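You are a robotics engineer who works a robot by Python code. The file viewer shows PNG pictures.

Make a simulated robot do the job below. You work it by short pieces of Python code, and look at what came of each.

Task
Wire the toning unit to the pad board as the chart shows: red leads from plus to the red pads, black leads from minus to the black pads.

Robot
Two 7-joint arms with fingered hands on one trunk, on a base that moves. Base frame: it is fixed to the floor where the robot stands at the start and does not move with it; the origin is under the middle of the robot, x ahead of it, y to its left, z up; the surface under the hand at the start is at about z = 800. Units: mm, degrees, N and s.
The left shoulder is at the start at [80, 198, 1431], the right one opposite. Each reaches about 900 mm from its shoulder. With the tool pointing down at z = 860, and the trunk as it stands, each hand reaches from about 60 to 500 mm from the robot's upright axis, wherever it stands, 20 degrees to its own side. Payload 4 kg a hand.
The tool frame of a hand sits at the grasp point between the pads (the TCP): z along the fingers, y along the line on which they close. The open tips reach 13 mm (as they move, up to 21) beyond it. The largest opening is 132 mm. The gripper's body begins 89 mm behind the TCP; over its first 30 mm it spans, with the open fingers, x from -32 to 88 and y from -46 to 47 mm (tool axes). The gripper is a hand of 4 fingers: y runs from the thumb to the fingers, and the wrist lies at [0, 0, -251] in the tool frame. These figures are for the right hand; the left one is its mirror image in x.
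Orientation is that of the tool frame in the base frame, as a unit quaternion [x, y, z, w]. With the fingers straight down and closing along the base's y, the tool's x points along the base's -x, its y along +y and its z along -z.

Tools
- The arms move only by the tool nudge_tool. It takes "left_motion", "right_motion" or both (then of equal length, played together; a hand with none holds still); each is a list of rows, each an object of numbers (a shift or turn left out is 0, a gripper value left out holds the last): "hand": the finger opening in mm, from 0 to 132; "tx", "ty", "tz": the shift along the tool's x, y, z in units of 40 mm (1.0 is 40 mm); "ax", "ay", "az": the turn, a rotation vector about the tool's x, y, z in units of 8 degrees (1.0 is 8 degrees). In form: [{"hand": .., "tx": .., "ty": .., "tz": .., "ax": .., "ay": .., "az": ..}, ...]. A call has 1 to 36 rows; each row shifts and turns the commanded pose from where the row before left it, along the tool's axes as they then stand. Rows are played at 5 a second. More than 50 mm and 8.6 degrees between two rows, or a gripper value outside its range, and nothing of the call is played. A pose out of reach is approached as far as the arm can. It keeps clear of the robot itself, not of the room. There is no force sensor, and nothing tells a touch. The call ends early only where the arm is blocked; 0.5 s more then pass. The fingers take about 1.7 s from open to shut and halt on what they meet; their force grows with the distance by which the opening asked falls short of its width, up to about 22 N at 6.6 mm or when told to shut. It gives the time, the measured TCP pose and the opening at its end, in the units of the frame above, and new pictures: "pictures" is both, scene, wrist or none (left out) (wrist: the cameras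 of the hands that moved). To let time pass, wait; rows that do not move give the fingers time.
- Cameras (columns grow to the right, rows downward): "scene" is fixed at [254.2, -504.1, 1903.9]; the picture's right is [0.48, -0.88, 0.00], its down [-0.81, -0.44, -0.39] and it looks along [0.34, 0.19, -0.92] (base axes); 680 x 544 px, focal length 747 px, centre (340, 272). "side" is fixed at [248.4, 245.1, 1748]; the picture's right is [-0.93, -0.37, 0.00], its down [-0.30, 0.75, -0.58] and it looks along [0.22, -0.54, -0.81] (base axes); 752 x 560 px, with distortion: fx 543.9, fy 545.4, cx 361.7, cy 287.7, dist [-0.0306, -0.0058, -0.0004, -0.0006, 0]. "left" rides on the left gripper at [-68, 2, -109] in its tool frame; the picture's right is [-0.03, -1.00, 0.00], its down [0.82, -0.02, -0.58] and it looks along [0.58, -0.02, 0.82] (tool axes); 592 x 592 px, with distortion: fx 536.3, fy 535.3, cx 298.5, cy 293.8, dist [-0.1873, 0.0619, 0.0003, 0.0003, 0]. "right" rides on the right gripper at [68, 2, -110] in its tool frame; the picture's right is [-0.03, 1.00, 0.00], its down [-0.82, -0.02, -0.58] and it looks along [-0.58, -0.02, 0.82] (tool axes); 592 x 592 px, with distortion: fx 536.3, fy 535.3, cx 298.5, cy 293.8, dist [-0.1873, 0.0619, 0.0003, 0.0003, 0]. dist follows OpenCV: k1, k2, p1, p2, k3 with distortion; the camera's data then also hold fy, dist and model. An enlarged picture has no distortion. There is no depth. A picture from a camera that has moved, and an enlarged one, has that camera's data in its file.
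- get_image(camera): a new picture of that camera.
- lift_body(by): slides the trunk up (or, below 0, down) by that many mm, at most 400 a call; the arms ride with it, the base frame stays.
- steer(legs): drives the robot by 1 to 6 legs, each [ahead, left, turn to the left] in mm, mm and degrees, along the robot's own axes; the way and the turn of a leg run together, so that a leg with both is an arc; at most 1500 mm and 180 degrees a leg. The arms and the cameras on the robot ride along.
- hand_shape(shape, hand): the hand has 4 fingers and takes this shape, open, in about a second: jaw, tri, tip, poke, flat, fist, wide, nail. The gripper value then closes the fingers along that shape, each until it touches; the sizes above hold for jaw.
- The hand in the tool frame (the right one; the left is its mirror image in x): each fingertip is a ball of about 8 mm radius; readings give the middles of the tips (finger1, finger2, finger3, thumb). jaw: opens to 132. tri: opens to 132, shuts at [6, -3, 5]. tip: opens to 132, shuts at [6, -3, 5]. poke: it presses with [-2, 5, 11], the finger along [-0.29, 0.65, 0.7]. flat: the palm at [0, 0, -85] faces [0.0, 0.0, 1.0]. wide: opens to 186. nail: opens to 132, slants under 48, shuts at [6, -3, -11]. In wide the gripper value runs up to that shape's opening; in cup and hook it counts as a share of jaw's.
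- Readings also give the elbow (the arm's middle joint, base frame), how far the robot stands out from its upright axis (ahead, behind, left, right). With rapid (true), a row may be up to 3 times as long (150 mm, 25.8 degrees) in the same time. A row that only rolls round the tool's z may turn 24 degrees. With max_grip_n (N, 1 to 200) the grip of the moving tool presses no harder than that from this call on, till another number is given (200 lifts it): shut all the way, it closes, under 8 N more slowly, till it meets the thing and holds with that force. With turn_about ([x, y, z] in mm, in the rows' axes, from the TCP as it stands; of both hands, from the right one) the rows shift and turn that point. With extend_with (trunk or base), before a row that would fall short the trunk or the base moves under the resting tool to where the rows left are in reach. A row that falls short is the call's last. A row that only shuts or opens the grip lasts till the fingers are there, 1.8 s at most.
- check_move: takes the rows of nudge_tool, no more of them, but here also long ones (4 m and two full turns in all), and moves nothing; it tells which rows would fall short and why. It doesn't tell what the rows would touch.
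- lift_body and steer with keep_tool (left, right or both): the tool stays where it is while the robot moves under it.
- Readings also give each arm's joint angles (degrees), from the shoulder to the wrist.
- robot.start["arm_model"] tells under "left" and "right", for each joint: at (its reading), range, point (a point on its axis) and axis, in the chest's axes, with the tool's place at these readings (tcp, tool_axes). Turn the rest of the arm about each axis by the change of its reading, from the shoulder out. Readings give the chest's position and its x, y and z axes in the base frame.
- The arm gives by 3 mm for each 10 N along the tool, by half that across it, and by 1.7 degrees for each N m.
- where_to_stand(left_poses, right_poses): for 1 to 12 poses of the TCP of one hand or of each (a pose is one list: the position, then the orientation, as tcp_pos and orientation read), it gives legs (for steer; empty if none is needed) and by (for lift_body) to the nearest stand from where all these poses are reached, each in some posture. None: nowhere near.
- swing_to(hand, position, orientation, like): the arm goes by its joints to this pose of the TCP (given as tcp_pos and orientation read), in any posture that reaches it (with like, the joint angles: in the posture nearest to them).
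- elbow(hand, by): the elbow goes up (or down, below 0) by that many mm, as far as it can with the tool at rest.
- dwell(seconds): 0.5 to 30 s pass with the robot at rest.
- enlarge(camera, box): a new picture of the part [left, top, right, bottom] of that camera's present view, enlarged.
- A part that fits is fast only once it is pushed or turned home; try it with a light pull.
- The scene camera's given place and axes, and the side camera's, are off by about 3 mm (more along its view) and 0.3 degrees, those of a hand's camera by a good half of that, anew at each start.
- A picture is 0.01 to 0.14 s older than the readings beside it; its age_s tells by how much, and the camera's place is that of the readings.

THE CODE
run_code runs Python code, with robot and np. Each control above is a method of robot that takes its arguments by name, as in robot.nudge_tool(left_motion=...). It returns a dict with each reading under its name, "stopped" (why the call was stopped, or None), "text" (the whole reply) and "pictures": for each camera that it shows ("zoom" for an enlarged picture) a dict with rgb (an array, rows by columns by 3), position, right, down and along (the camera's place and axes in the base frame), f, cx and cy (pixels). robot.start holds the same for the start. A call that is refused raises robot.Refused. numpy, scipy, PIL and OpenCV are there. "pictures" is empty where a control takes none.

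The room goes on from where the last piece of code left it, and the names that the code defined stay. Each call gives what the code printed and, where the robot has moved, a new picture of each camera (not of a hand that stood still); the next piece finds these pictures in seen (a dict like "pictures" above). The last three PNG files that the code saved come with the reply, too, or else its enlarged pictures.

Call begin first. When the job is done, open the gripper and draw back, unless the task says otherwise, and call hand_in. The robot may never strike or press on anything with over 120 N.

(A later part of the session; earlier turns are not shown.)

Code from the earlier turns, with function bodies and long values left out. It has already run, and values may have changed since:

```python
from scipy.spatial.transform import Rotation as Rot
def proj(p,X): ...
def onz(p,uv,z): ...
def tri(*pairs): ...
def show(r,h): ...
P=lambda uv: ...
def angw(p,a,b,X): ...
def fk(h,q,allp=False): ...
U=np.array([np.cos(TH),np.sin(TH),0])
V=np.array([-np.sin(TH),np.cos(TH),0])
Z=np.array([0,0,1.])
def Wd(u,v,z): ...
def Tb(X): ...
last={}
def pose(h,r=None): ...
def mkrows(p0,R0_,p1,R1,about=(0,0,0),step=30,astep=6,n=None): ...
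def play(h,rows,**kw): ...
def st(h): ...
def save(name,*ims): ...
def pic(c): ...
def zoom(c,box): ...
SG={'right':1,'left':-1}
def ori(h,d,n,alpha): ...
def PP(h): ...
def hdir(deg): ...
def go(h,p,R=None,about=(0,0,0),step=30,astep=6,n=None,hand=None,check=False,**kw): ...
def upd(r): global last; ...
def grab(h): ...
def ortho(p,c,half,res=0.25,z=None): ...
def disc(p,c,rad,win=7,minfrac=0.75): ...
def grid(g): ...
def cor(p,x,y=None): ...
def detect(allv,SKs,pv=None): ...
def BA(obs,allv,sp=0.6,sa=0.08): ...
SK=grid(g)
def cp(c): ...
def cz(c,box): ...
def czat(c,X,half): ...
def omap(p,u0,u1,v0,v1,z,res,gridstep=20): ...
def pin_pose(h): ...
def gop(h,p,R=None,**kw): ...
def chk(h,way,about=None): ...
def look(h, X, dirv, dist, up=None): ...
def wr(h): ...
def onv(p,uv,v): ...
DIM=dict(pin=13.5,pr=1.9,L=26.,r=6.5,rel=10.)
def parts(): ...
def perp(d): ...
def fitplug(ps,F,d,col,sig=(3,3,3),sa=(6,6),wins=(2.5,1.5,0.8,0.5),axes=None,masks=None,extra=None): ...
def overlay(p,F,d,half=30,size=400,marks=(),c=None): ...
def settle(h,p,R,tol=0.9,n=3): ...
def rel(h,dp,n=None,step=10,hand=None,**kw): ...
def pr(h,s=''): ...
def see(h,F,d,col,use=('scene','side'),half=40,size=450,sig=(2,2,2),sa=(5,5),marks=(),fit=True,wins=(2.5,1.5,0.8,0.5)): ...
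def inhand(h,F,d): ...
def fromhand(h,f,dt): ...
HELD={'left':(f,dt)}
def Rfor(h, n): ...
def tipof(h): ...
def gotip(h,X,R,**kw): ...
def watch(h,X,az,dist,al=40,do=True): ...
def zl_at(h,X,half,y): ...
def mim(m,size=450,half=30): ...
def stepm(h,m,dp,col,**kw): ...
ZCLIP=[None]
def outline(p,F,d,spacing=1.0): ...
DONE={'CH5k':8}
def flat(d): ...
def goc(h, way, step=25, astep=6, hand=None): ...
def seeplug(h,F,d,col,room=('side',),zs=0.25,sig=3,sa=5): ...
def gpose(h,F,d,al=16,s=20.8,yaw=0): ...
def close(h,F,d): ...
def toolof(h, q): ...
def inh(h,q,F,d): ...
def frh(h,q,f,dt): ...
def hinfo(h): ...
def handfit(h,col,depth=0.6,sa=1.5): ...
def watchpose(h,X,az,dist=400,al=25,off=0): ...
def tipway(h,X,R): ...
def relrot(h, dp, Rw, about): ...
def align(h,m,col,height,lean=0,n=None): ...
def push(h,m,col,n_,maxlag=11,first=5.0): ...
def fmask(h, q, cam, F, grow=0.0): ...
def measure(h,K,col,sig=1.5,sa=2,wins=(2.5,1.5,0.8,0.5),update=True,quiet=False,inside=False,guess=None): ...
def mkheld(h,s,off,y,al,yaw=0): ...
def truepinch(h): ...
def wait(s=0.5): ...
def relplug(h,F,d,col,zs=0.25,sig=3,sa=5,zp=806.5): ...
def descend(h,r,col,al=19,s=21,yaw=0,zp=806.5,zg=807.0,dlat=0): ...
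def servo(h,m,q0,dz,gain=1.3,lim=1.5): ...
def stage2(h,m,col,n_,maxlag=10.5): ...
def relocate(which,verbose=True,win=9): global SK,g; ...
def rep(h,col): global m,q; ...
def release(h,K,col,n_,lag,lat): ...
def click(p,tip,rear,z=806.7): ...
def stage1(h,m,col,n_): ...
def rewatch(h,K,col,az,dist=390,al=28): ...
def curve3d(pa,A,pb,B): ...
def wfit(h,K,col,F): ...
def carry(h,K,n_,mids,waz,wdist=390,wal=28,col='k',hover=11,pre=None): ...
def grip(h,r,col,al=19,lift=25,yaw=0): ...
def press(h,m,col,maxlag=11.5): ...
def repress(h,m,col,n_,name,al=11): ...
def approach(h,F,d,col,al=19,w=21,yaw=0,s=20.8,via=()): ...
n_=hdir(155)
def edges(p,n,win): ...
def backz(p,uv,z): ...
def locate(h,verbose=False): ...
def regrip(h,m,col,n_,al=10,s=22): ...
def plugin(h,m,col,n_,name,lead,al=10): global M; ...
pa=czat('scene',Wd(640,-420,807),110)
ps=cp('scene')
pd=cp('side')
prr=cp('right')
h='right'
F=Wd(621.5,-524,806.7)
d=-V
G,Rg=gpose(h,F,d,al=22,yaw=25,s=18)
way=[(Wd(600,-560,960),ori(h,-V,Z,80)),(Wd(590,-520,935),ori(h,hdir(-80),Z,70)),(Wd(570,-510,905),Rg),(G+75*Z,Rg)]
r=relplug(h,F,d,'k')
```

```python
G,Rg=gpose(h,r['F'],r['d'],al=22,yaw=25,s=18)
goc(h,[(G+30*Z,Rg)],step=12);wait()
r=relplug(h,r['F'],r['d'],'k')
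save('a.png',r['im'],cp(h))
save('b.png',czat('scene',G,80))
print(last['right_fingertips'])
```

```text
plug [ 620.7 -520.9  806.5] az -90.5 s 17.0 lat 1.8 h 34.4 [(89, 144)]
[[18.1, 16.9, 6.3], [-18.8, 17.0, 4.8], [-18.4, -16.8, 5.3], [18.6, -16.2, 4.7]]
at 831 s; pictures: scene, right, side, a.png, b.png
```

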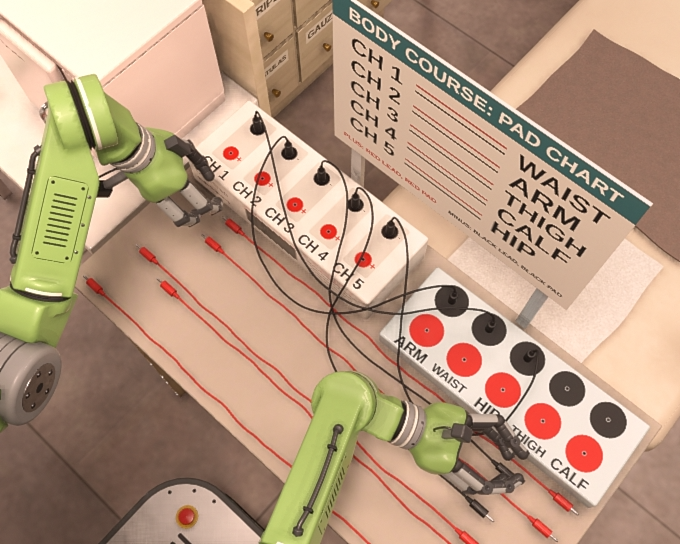

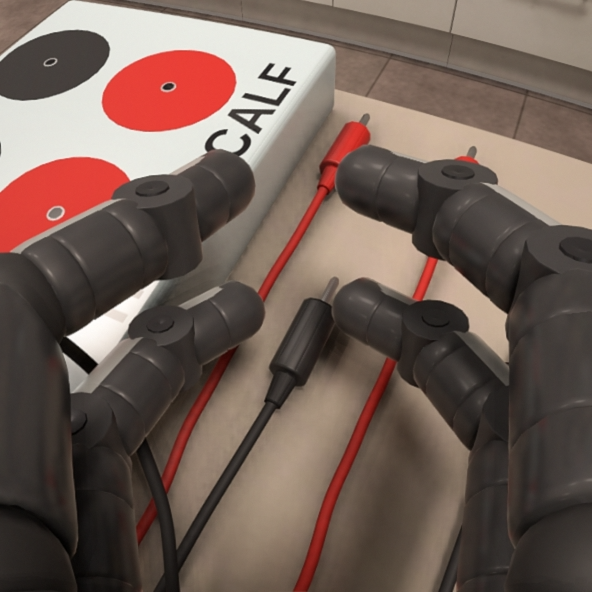

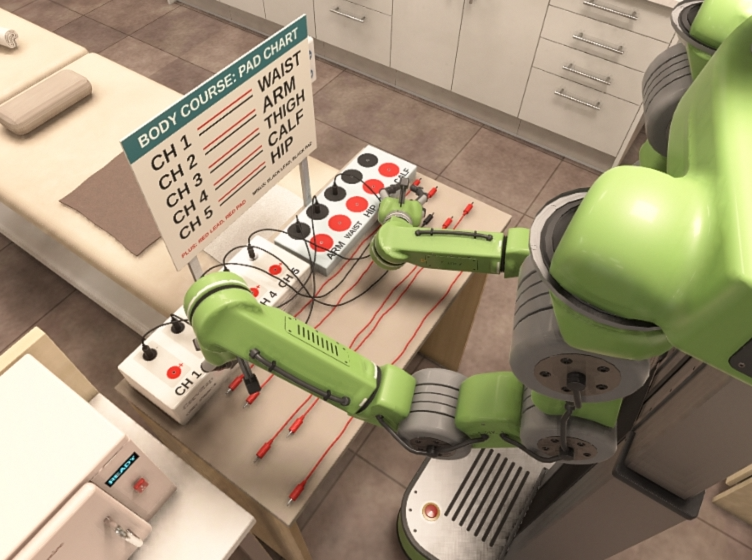

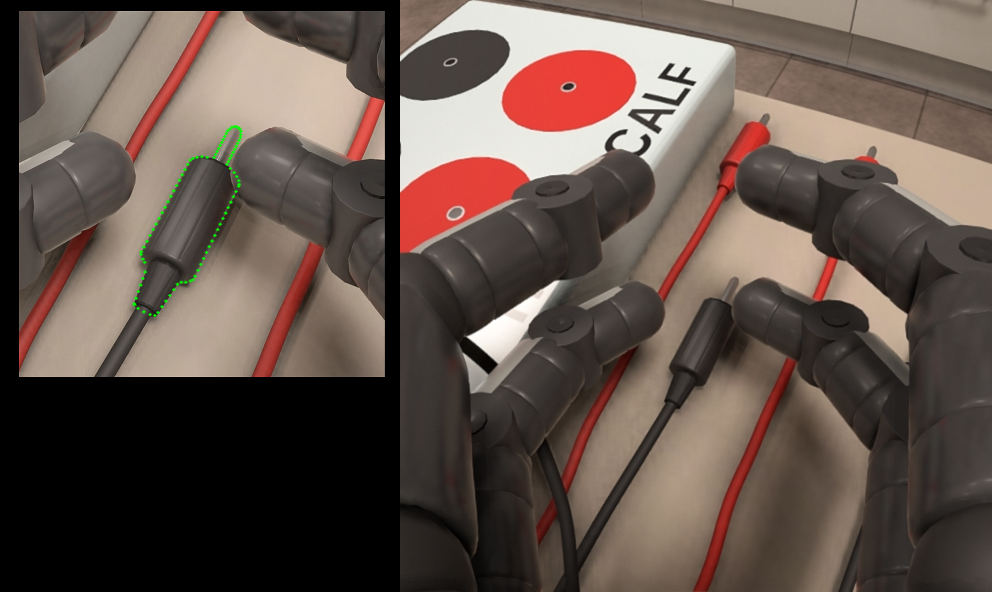

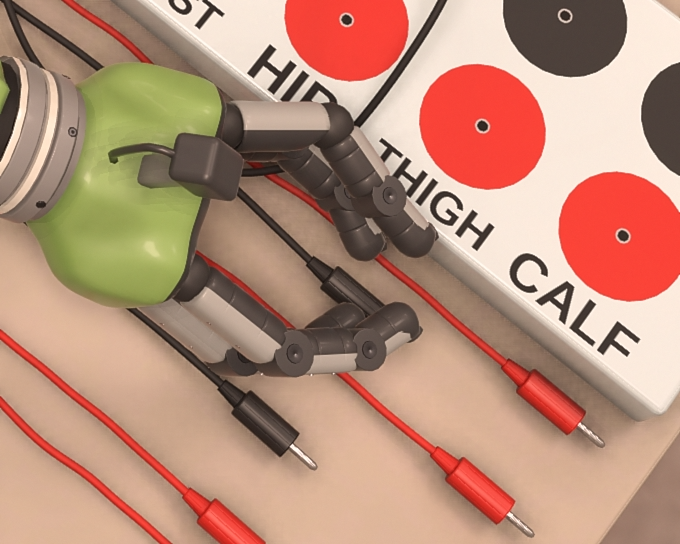

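```python
G,Rg=gpose(h,r['F'],r['d'],al=22,yaw=33,s=16.5)
goc(h,[(G+28*Z,Rg)],step=6,astep=3,hand=22);wait()
r=relplug(h,r['F'],r['d'],'k')
G=r['F']-16.5*r['d'];dp=G-r['q'];dp[2]=820-(r['q'][2]+pin_pose(h)[0][2])/2
rel(h,dp,step=5);wait()
r=relplug(h,r['F'],r['d'],'k',sig=2,sa=2)
save('a.png',r['im'],cp(h))
save('b.png',czat('scene',G,80))
print(last['right_fingertips'])
```

```text
plug [ 621.7 -522.3  806.5] az -90.2 s 16.1 lat 1.6 h 35.9 [(120, 145)]
  plug [ 620.7 -522.7  806.5] az -90.6 s 16.4 lat -1.5 h 19.7 [(111, 144)]
[[18.1, 19.0, 5.9], [-17.8, 18.9, 5.0], [-18.1, -19.3, 4.8], [18.2, -19.2, 4.4]]
at 834 s; pictures: scene, right, side, a.png, b.png
```

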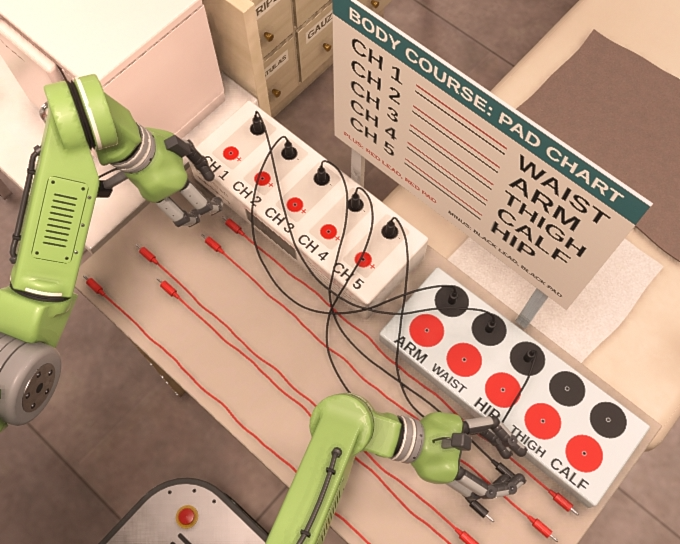

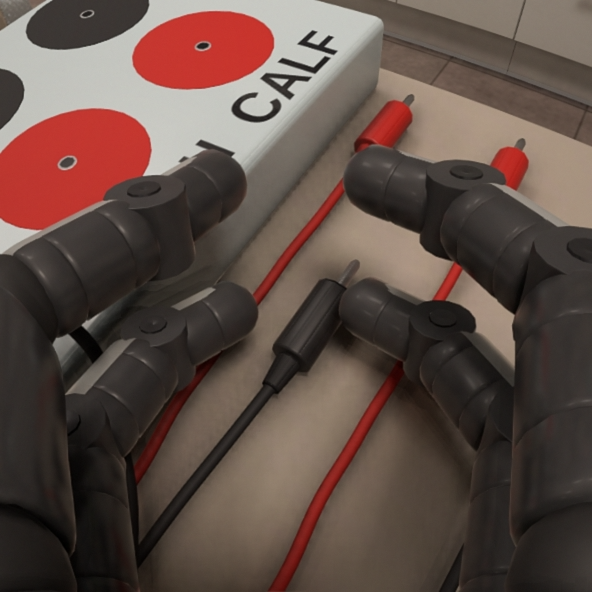

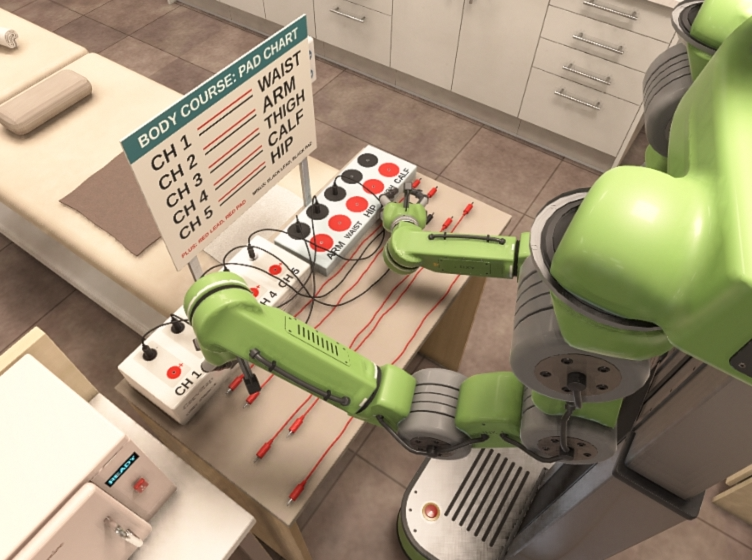

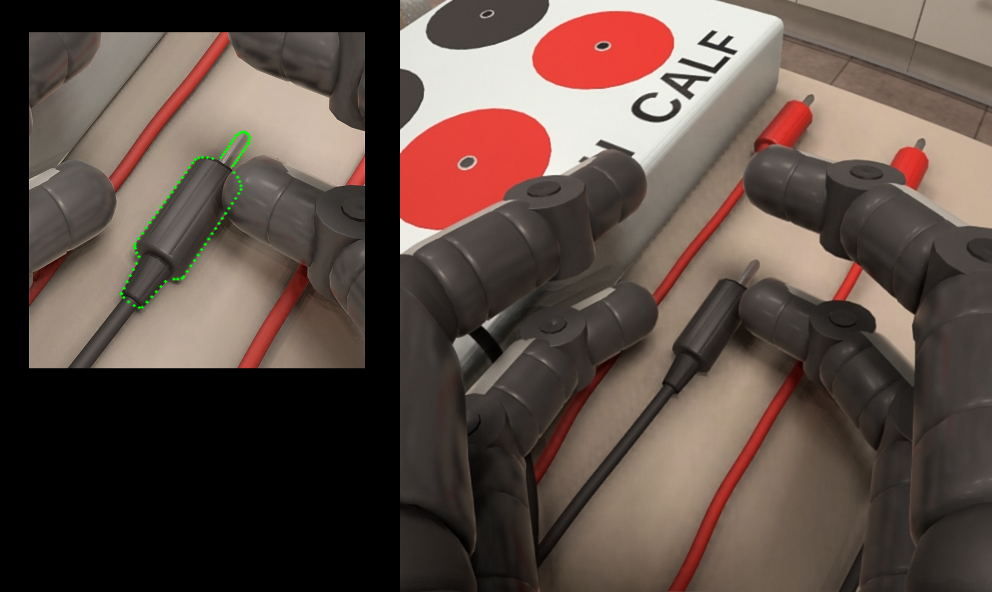

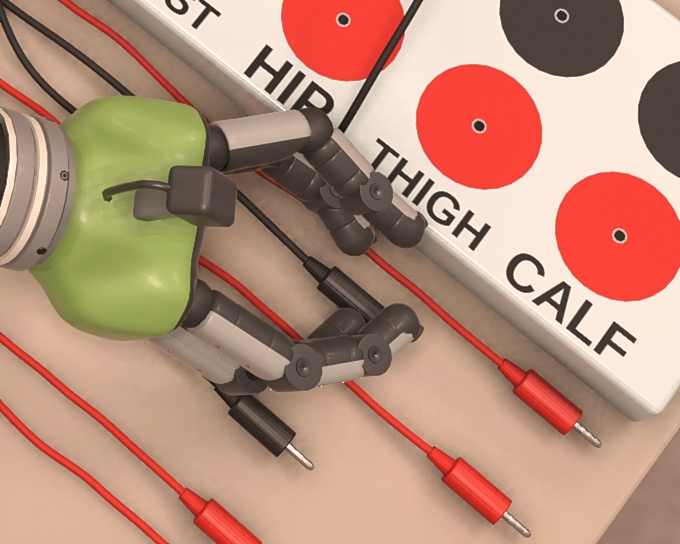

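```python
G=r['F']-16.5*r['d'];dp=G-r['q'];dp[2]=808-(r['q'][2]+pin_pose(h)[0][2])/2
rel(h,dp*[1,1,0]-2*Z,n=1);rel(h,(dp[2]+2)*Z,step=3);wait()
r=relplug(h,r['F'],r['d'],'k',sig=2,sa=2)
save('a.png',r['im'],cp(h))
print(last['right_fingertips'],Tb(pin_pose(h)[0]))
```

```text
plug [ 619.6 -521.3  806.2] az -90.3 s 15.7 lat 0.8 h 7.0 [(123, 140)]
[[18.1, 19.0, 5.9], [-17.8, 18.9, 5.0], [-18.1, -19.3, 4.8], [18.2, -19.2, 4.4]] [ 620.3 -505.   809.5]
at 836 s; pictures: scene, right, side, a.png
```

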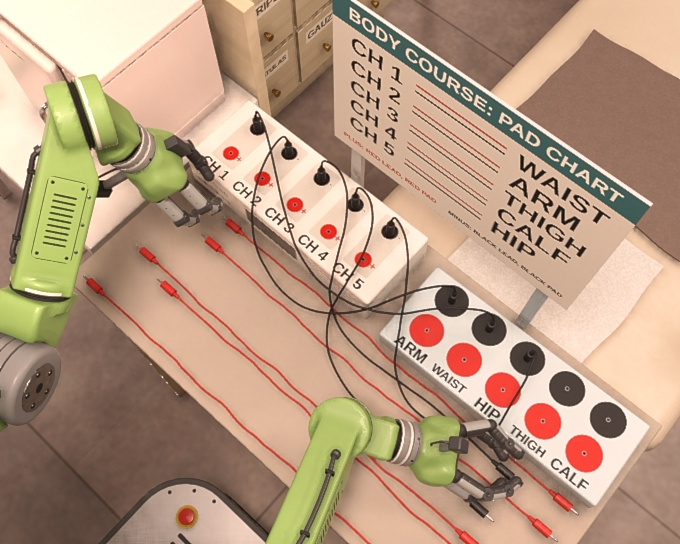

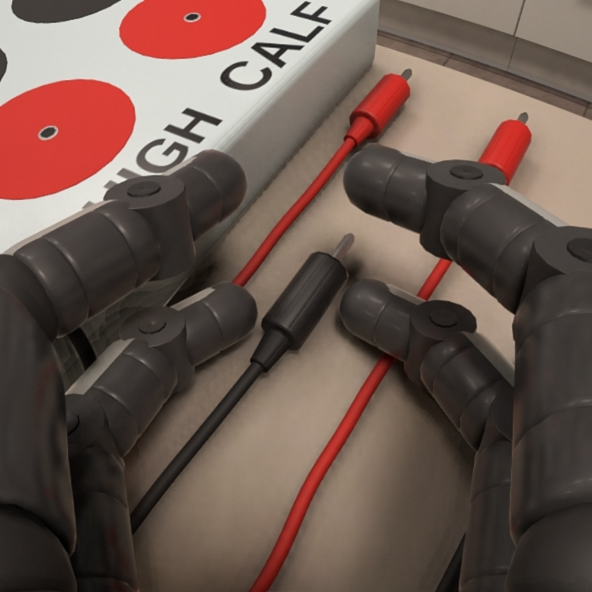

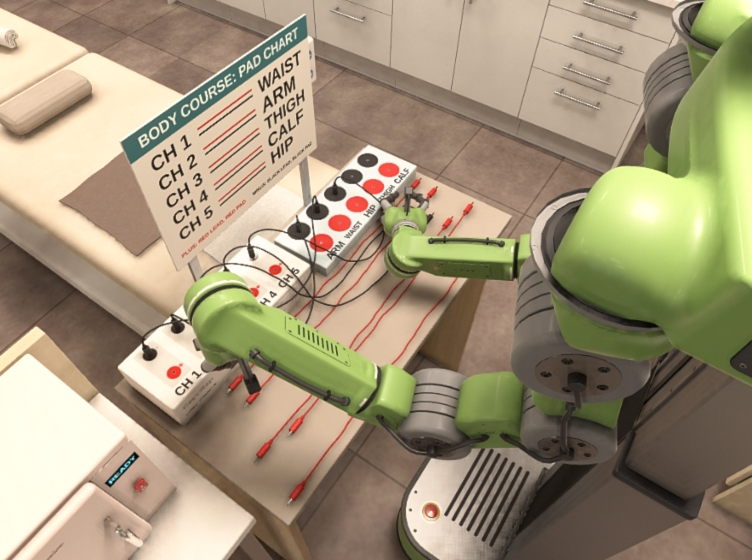

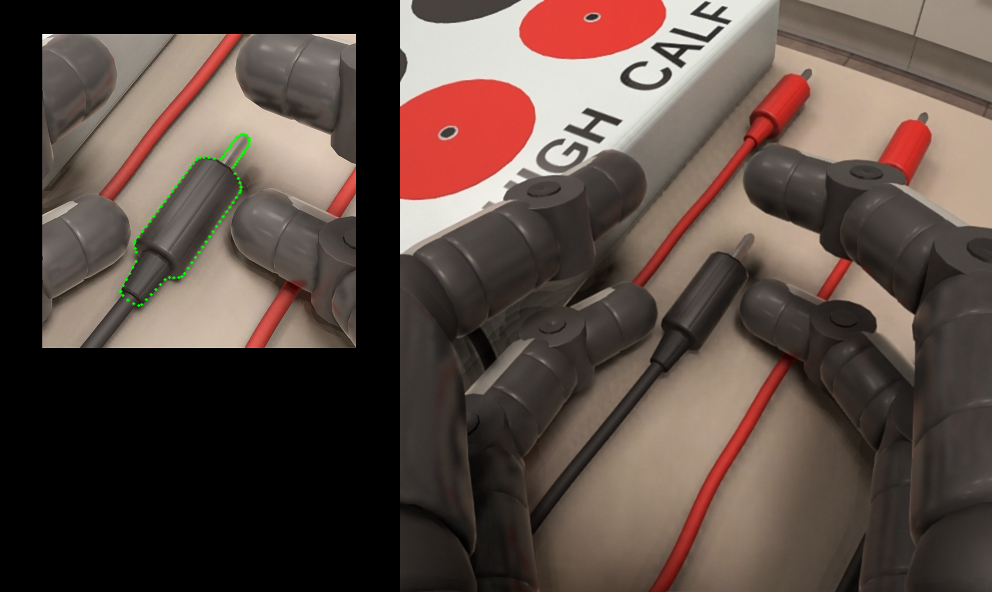

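```python
rel(h,1.7*r['d']-1.2*Z+0.5*U,n=1);wait()
play(h,[{'hand':15},{}]);im0=cp(h);play(h,[{'hand':4},{},{}])
im1=cp(h)
rel(h,15*Z-4*U,step=5);wait()
HELD[h]=mkheld(h,14,-3.3,-0.5,23,0)
save('a.png',im0,im1,cp(h));print(last['right_fingertips'])
```

```text
[[18.1, 9.5, 5.3], [-17.8, 11.3, 5.8], [-18.7, -11.5, 5.4], [18.3, -10.2, 5.6]]
at 842 s; pictures: scene, right, side, a.png
```

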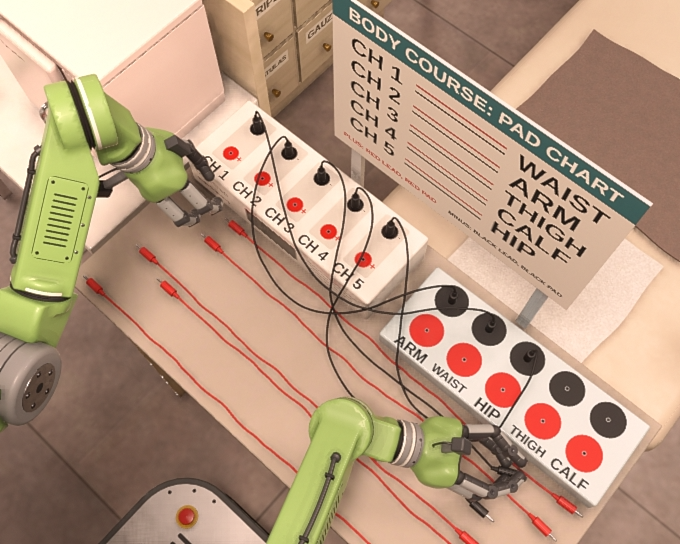

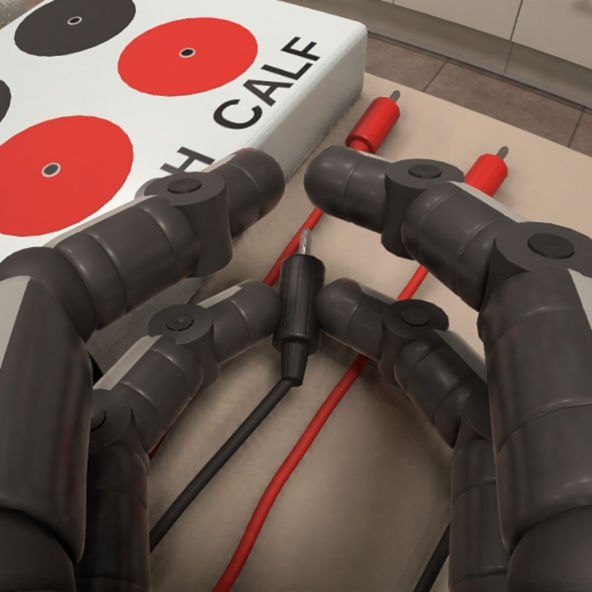

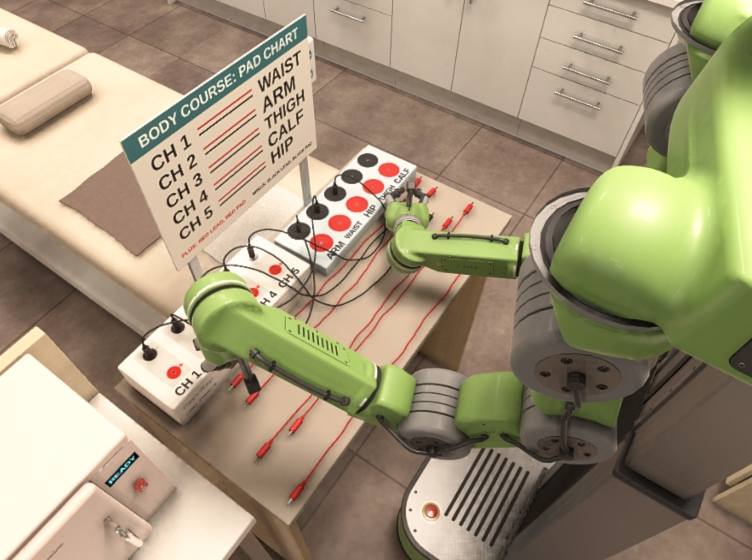

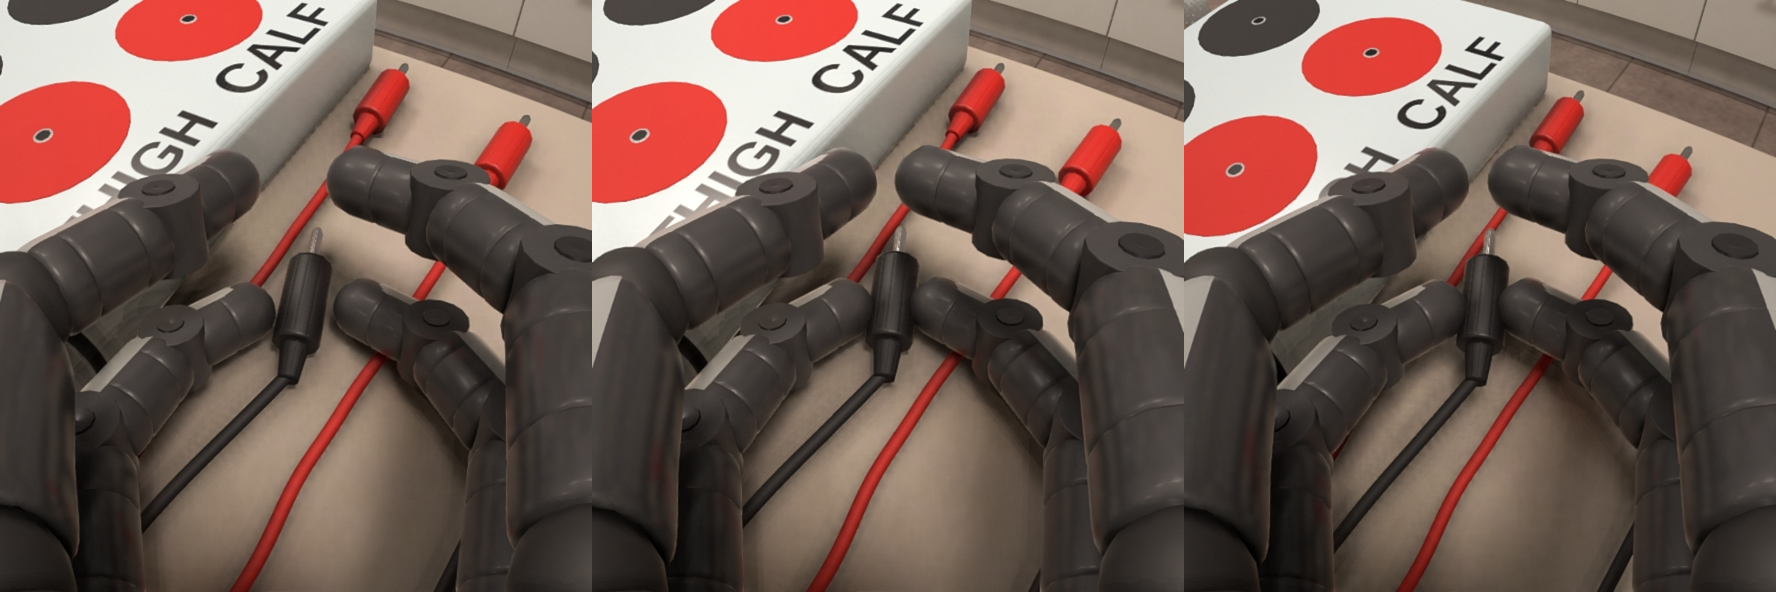

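```python
def heldfit(h,col):
    F,d=fromhand(h,*HELD[h]);ZCLIP[0]=None;pw=czat(h,F-6*d,110);F,d=frh(h,pw,*HELD[h])
    A=np.stack([pw['right'],pw['down'],pw['along']],1)
    F2,d2,info=fitplug([pw],F,d,col,sig=(2,2,0.3),sa=(0.4,5),axes=A,wins=(3.5,2.5,1.5,0.8,0.5))
    HELD[h]=inh(h,pw,F2,d2);print('  held',hinfo(h),info,last[h+'_fingertips'][1:3])
    return overlay(pw,F2,d2,40,400)
rel(h,12*Z-6*U,step=6);wait()
im=heldfit(h,'k')
n_=hdir(210);K=SK['THIGHk']
m=carry(h,K,n_,[(Wd(630,-510,915),Rfor(h,hdir(250)))],140,wdist=430,col='k',hover=None)
save('a.png',im,cp('left'),cp('right'))
```

```text
held s 15.1 off -2.8 y 0.5 alpha 23.0 yaw 5.1 [(113, 138)] [[-17.8, 11.3, 5.8], [-17.9, -12.0, 6.3]]
at 855 s; pictures: scene, right, left, side, a.png
```

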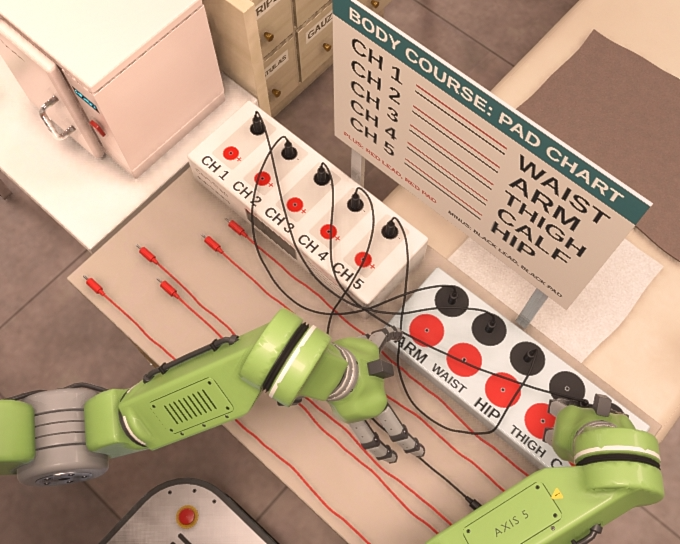

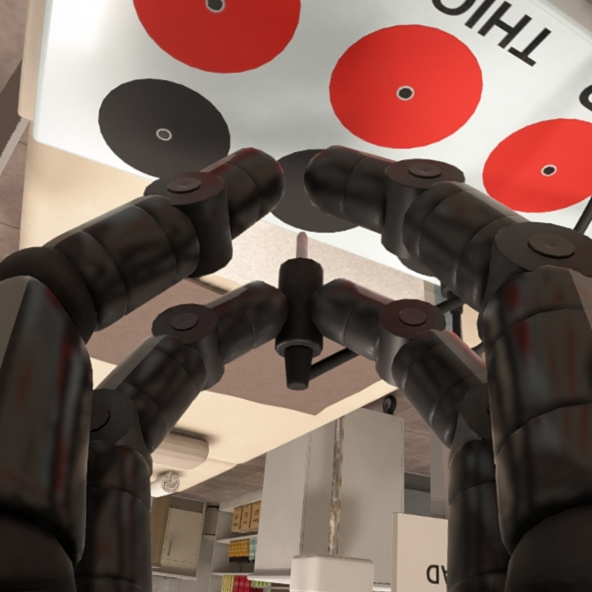

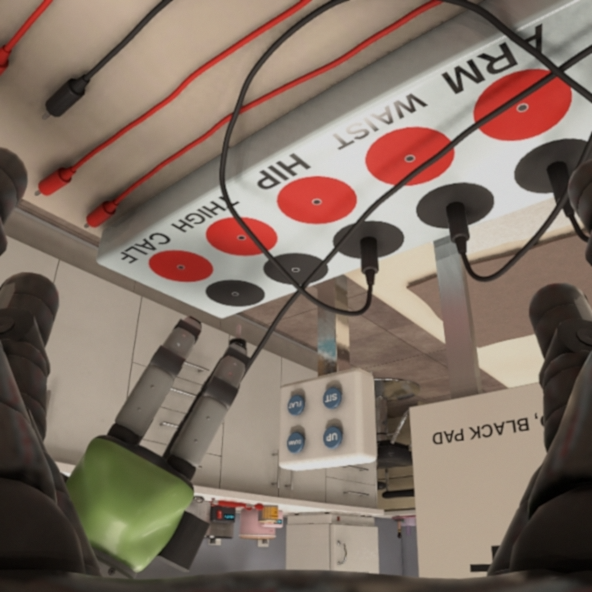

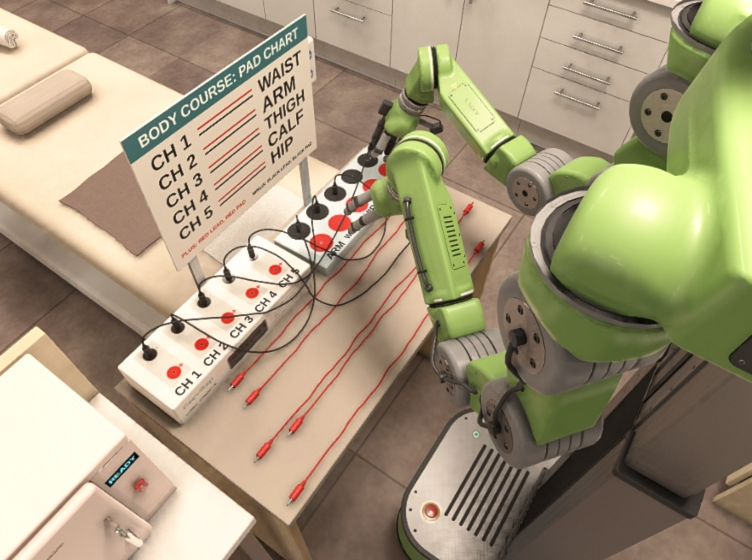

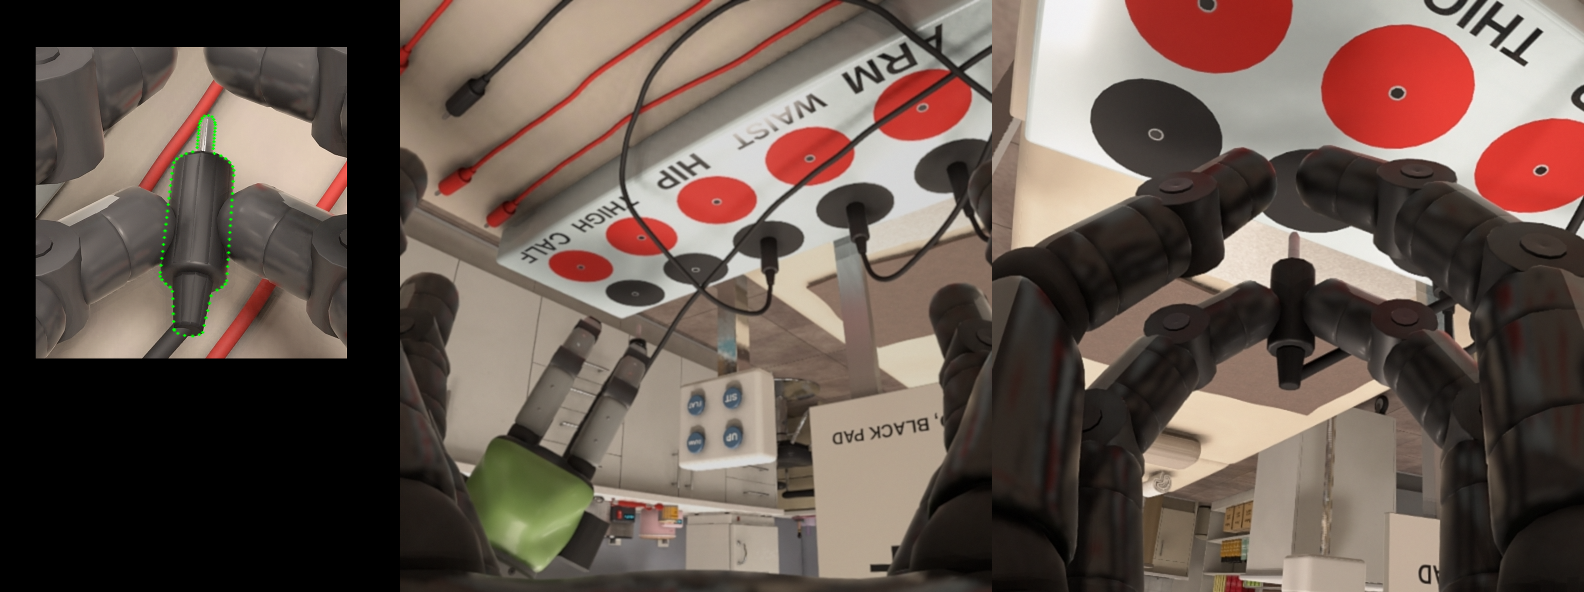

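```python
goc('left',[watchpose('left',K+15*Z,142,430,al=21)]);wait()
relocate('board');K=SK['THIGHk']
goc(h,[tipway(h,K+25*Z+8*n_,Rfor(h,n_)),tipway(h,K+11*Z,Rfor(h,n_))],step=10);wait()
m=measure(h,K,'k',sig=2,wins=(3.5,2.5,1.5,0.8,0.5))
save('a.png',mim(m,400,30))
```

```text
board moved [-0.0, 0.03, -0.02] n 22 rms 0.02
  tip [ 1.6  1.2 10.8] tilt [-0.1 -2. ] [(108, 139), (31, 140)] discs 6 10 | byhand [ 1.6  1.2 10.8] s 15.2 off -5.3 y -0.3 alpha 24.1 yaw 3.2
at 859 s; pictures: scene, right, left, side, a.png
```

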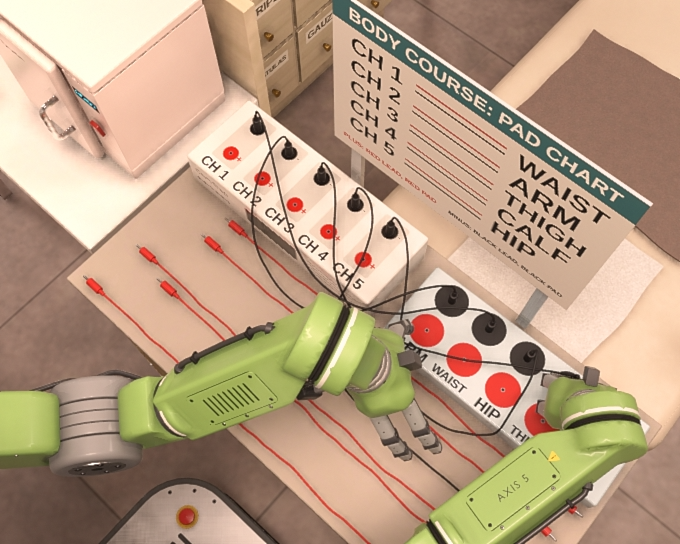

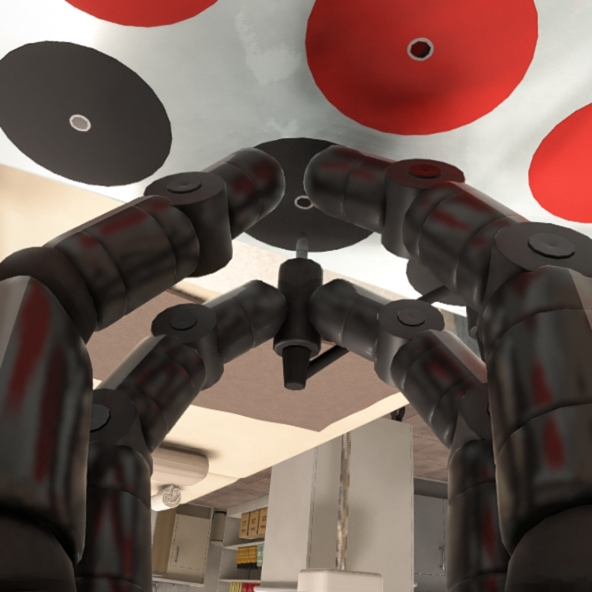

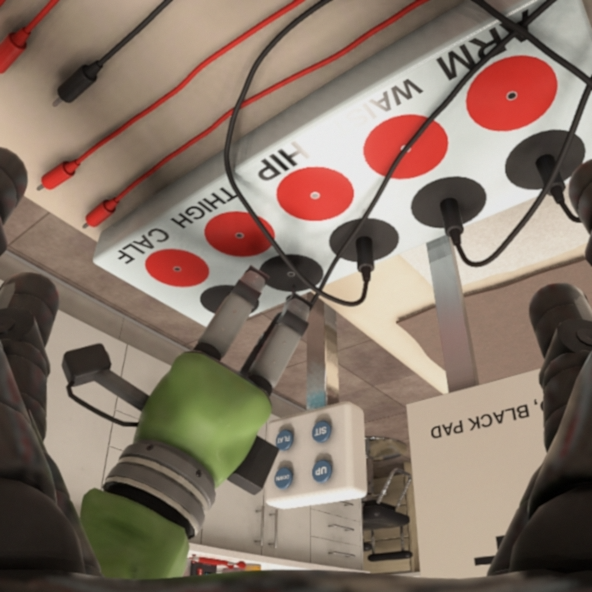

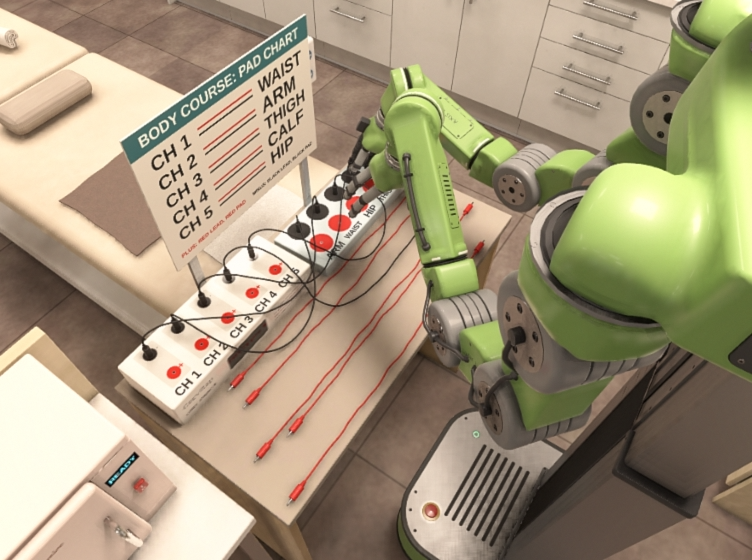

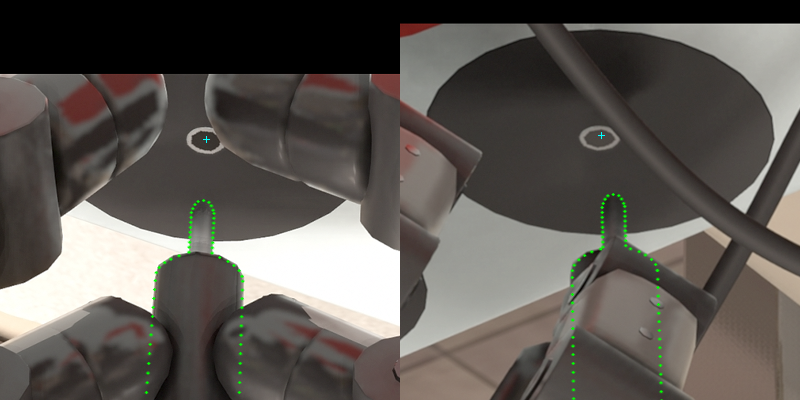

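```python
m=rewatch(h,K,'k',157,400,28)
m=measure(h,K,'k')
save('a.png',mim(m,400,30))
```

```text
tip [ 1.9  1.  10.6] tilt [-0.7 -2.5] [(101, 139), (48, 143)] discs 5 10 | byhand [ 1.9  1.  10.6] s 15.2 off -5.5 y -0.3 alpha 25.0 yaw 3.1
  tip [ 1.9  1.  10.6] tilt [-0.8 -2.5] [(101, 139), (47, 143)] discs 5 10 | byhand [ 1.9  1.  10.6] s 15.2 off -5.5 y -0.3 alpha 25.0 yaw 3.1
at 861 s; pictures: scene, left, side, a.png
```

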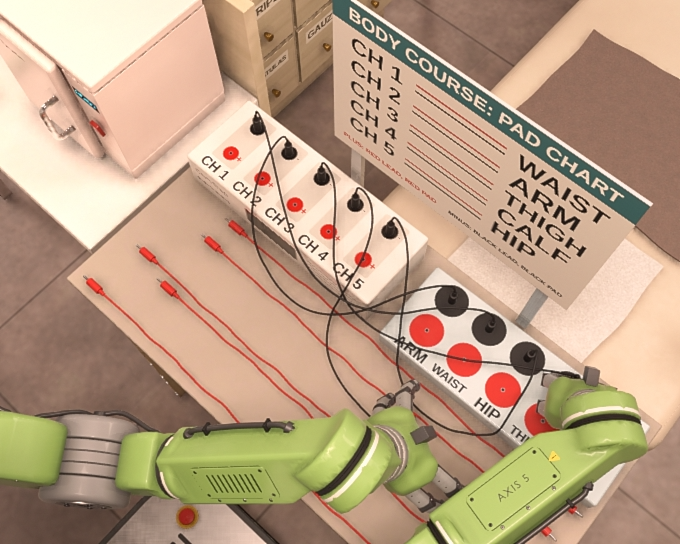

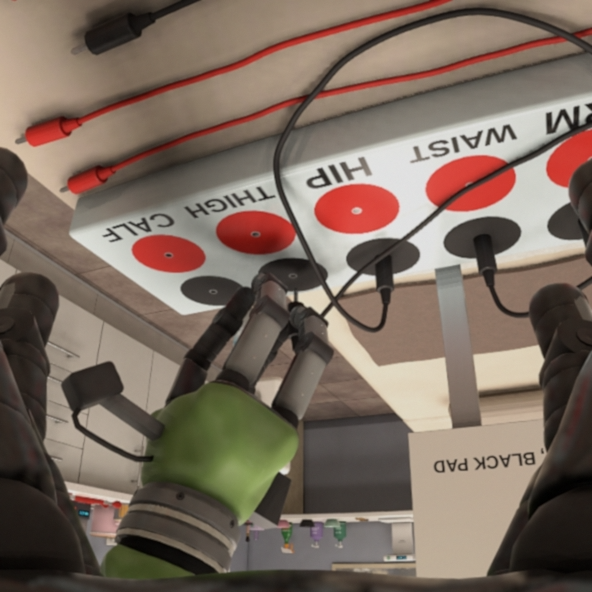

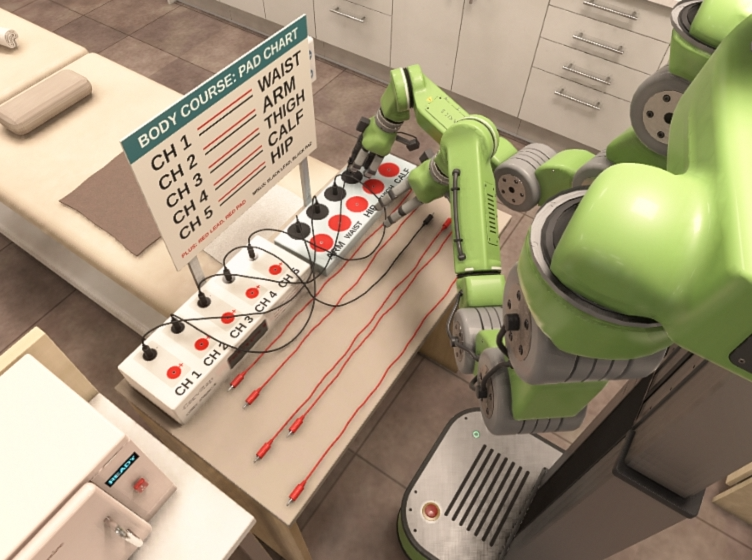

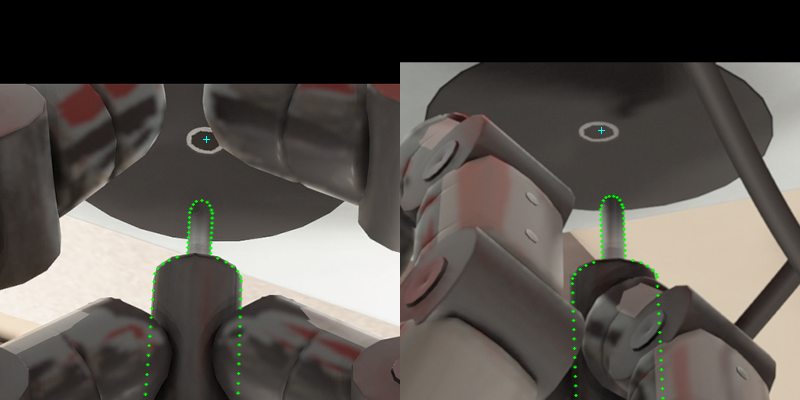

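```python
m=plugin(h,m,'k',n_,'THIGHk',2,al=10)
```

```text
tip [ 0.6 -1.1  3.9] tilt [ 0.7 -1. ] [(108, 139), (44, 143)] discs 6 9 | byhand [ 0.6 -1.1  3.9] s 15.2 off -5.5 y -0.3 alpha 24.7 yaw 2.3
  tip [ 0.1 -0.6  2.7] tilt [0.5 0.3] [(109, 139), (50, 143)] discs 5 9 | byhand [ 0.1 -0.6  2.7] s 15.1 off -5.6 y -0.3 alpha 24.4 yaw 2.2
  tip [-0.2 -0.   2.6] tilt [0.5 0.2] [(113, 139), (49, 143)] discs 6 9 | byhand [-0.2 -0.   2.6] s 15.2 off -5.6 y -0.3 alpha 24.4 yaw 2.3
  s1 depth -2.8 lag 0.2 [ 0.1 -0. ];  s1 depth -3.4 lag 2.6 [0.3 0.2];  s1 depth -3.7 lag 5.3 [0.2 0.7];  s1 depth -3.7 lag 7.3 [0.  0.8];
  tip [-0.1 -0.1 -2.9] tilt [ 2.2 -0.3] [(84, 121), (27, 124)] discs 4 9 | byhand [ 0.2  0.8 -3.7] s 15.2 off -5.6 y -0.3 alpha 24.4 yaw 2.3
Traceback (most recent call last):
  File "code101", line 1, in <module>
    m=plugin(h,m,'k',n_,'THIGHk',2,al=10)
  File "code87", line 30, in plugin
    M=m=stage1(h,m,col,n_)
        ~~~~~~^^^^^^^^^^^^
  File "code61", line 16, in stage1
    if m['e'][2]>-4.5 or depth>-5: raise RuntimeError('not deep enough')
                                   ^^^^^^^^^^^^^^^^^^^^^^^^^^^^^^^^^^^^^
RuntimeError: not deep enough
at 870 s; pictures: scene, right, side, a.png
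```

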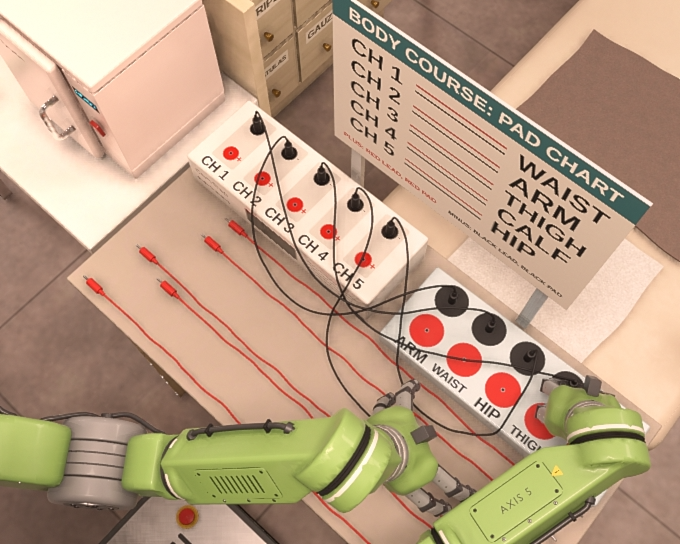

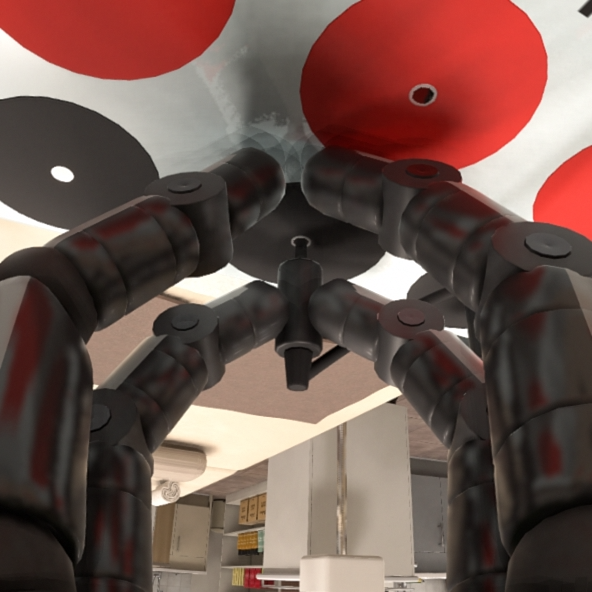

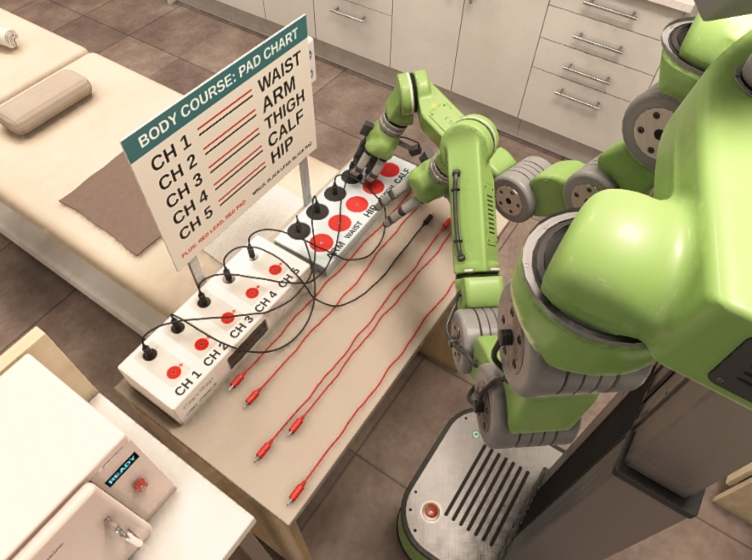

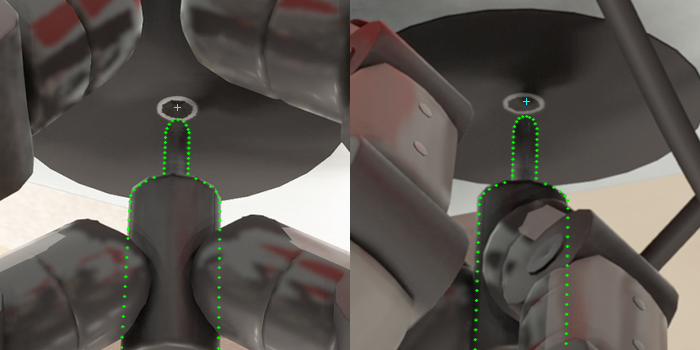

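```python
def pivot(h,K,col,deg):
    # turn the hand about the pinch so that the spare finger pair rises (alpha falls)
    f,dt=HELD[h];c=np.array([SG[h],0,0.]);nt=c-dt*(c@dt);nt/=np.linalg.norm(nt)
    about=PP(h)+nt*(f@nt)*0.55
    R=pose(h)[1];ax=R[:,1]
    for sg in (1,-1):
        Rw=Rot.from_rotvec(sg*ax*np.radians(deg)).as_matrix()
        if (Rw@R@c)[2]>(R@c)[2]: break
    F,d=fromhand(h,*HELD[h])
    relrot(h,np.zeros(3),Rw,about);wait()
    m=measure(h,K,col,inside=True,guess=(F,-Z),sig=1.5,sa=4,wins=(2,1.2,0.8,0.5))
    HELD[h]=inh(h,m['pw'],m['F'],m['d']);print(hinfo(h))
    return m
m=pivot(h,K,'k',4)
save('a.png',mim(m,400,30))
```

```text
tip [-0.   0.1 -3.3] tilt [-0.8 -1.8] [(18, 121), (29, 125)] discs 4 9 | byhand [-2.9  0.1 -5.8] s 15.2 off -5.6 y -0.3 alpha 24.4 yaw 2.3
s 12.9 off -7.1 y -1.4 alpha 22.5 yaw 0.6
at 872 s; pictures: scene, right, side, a.png
```

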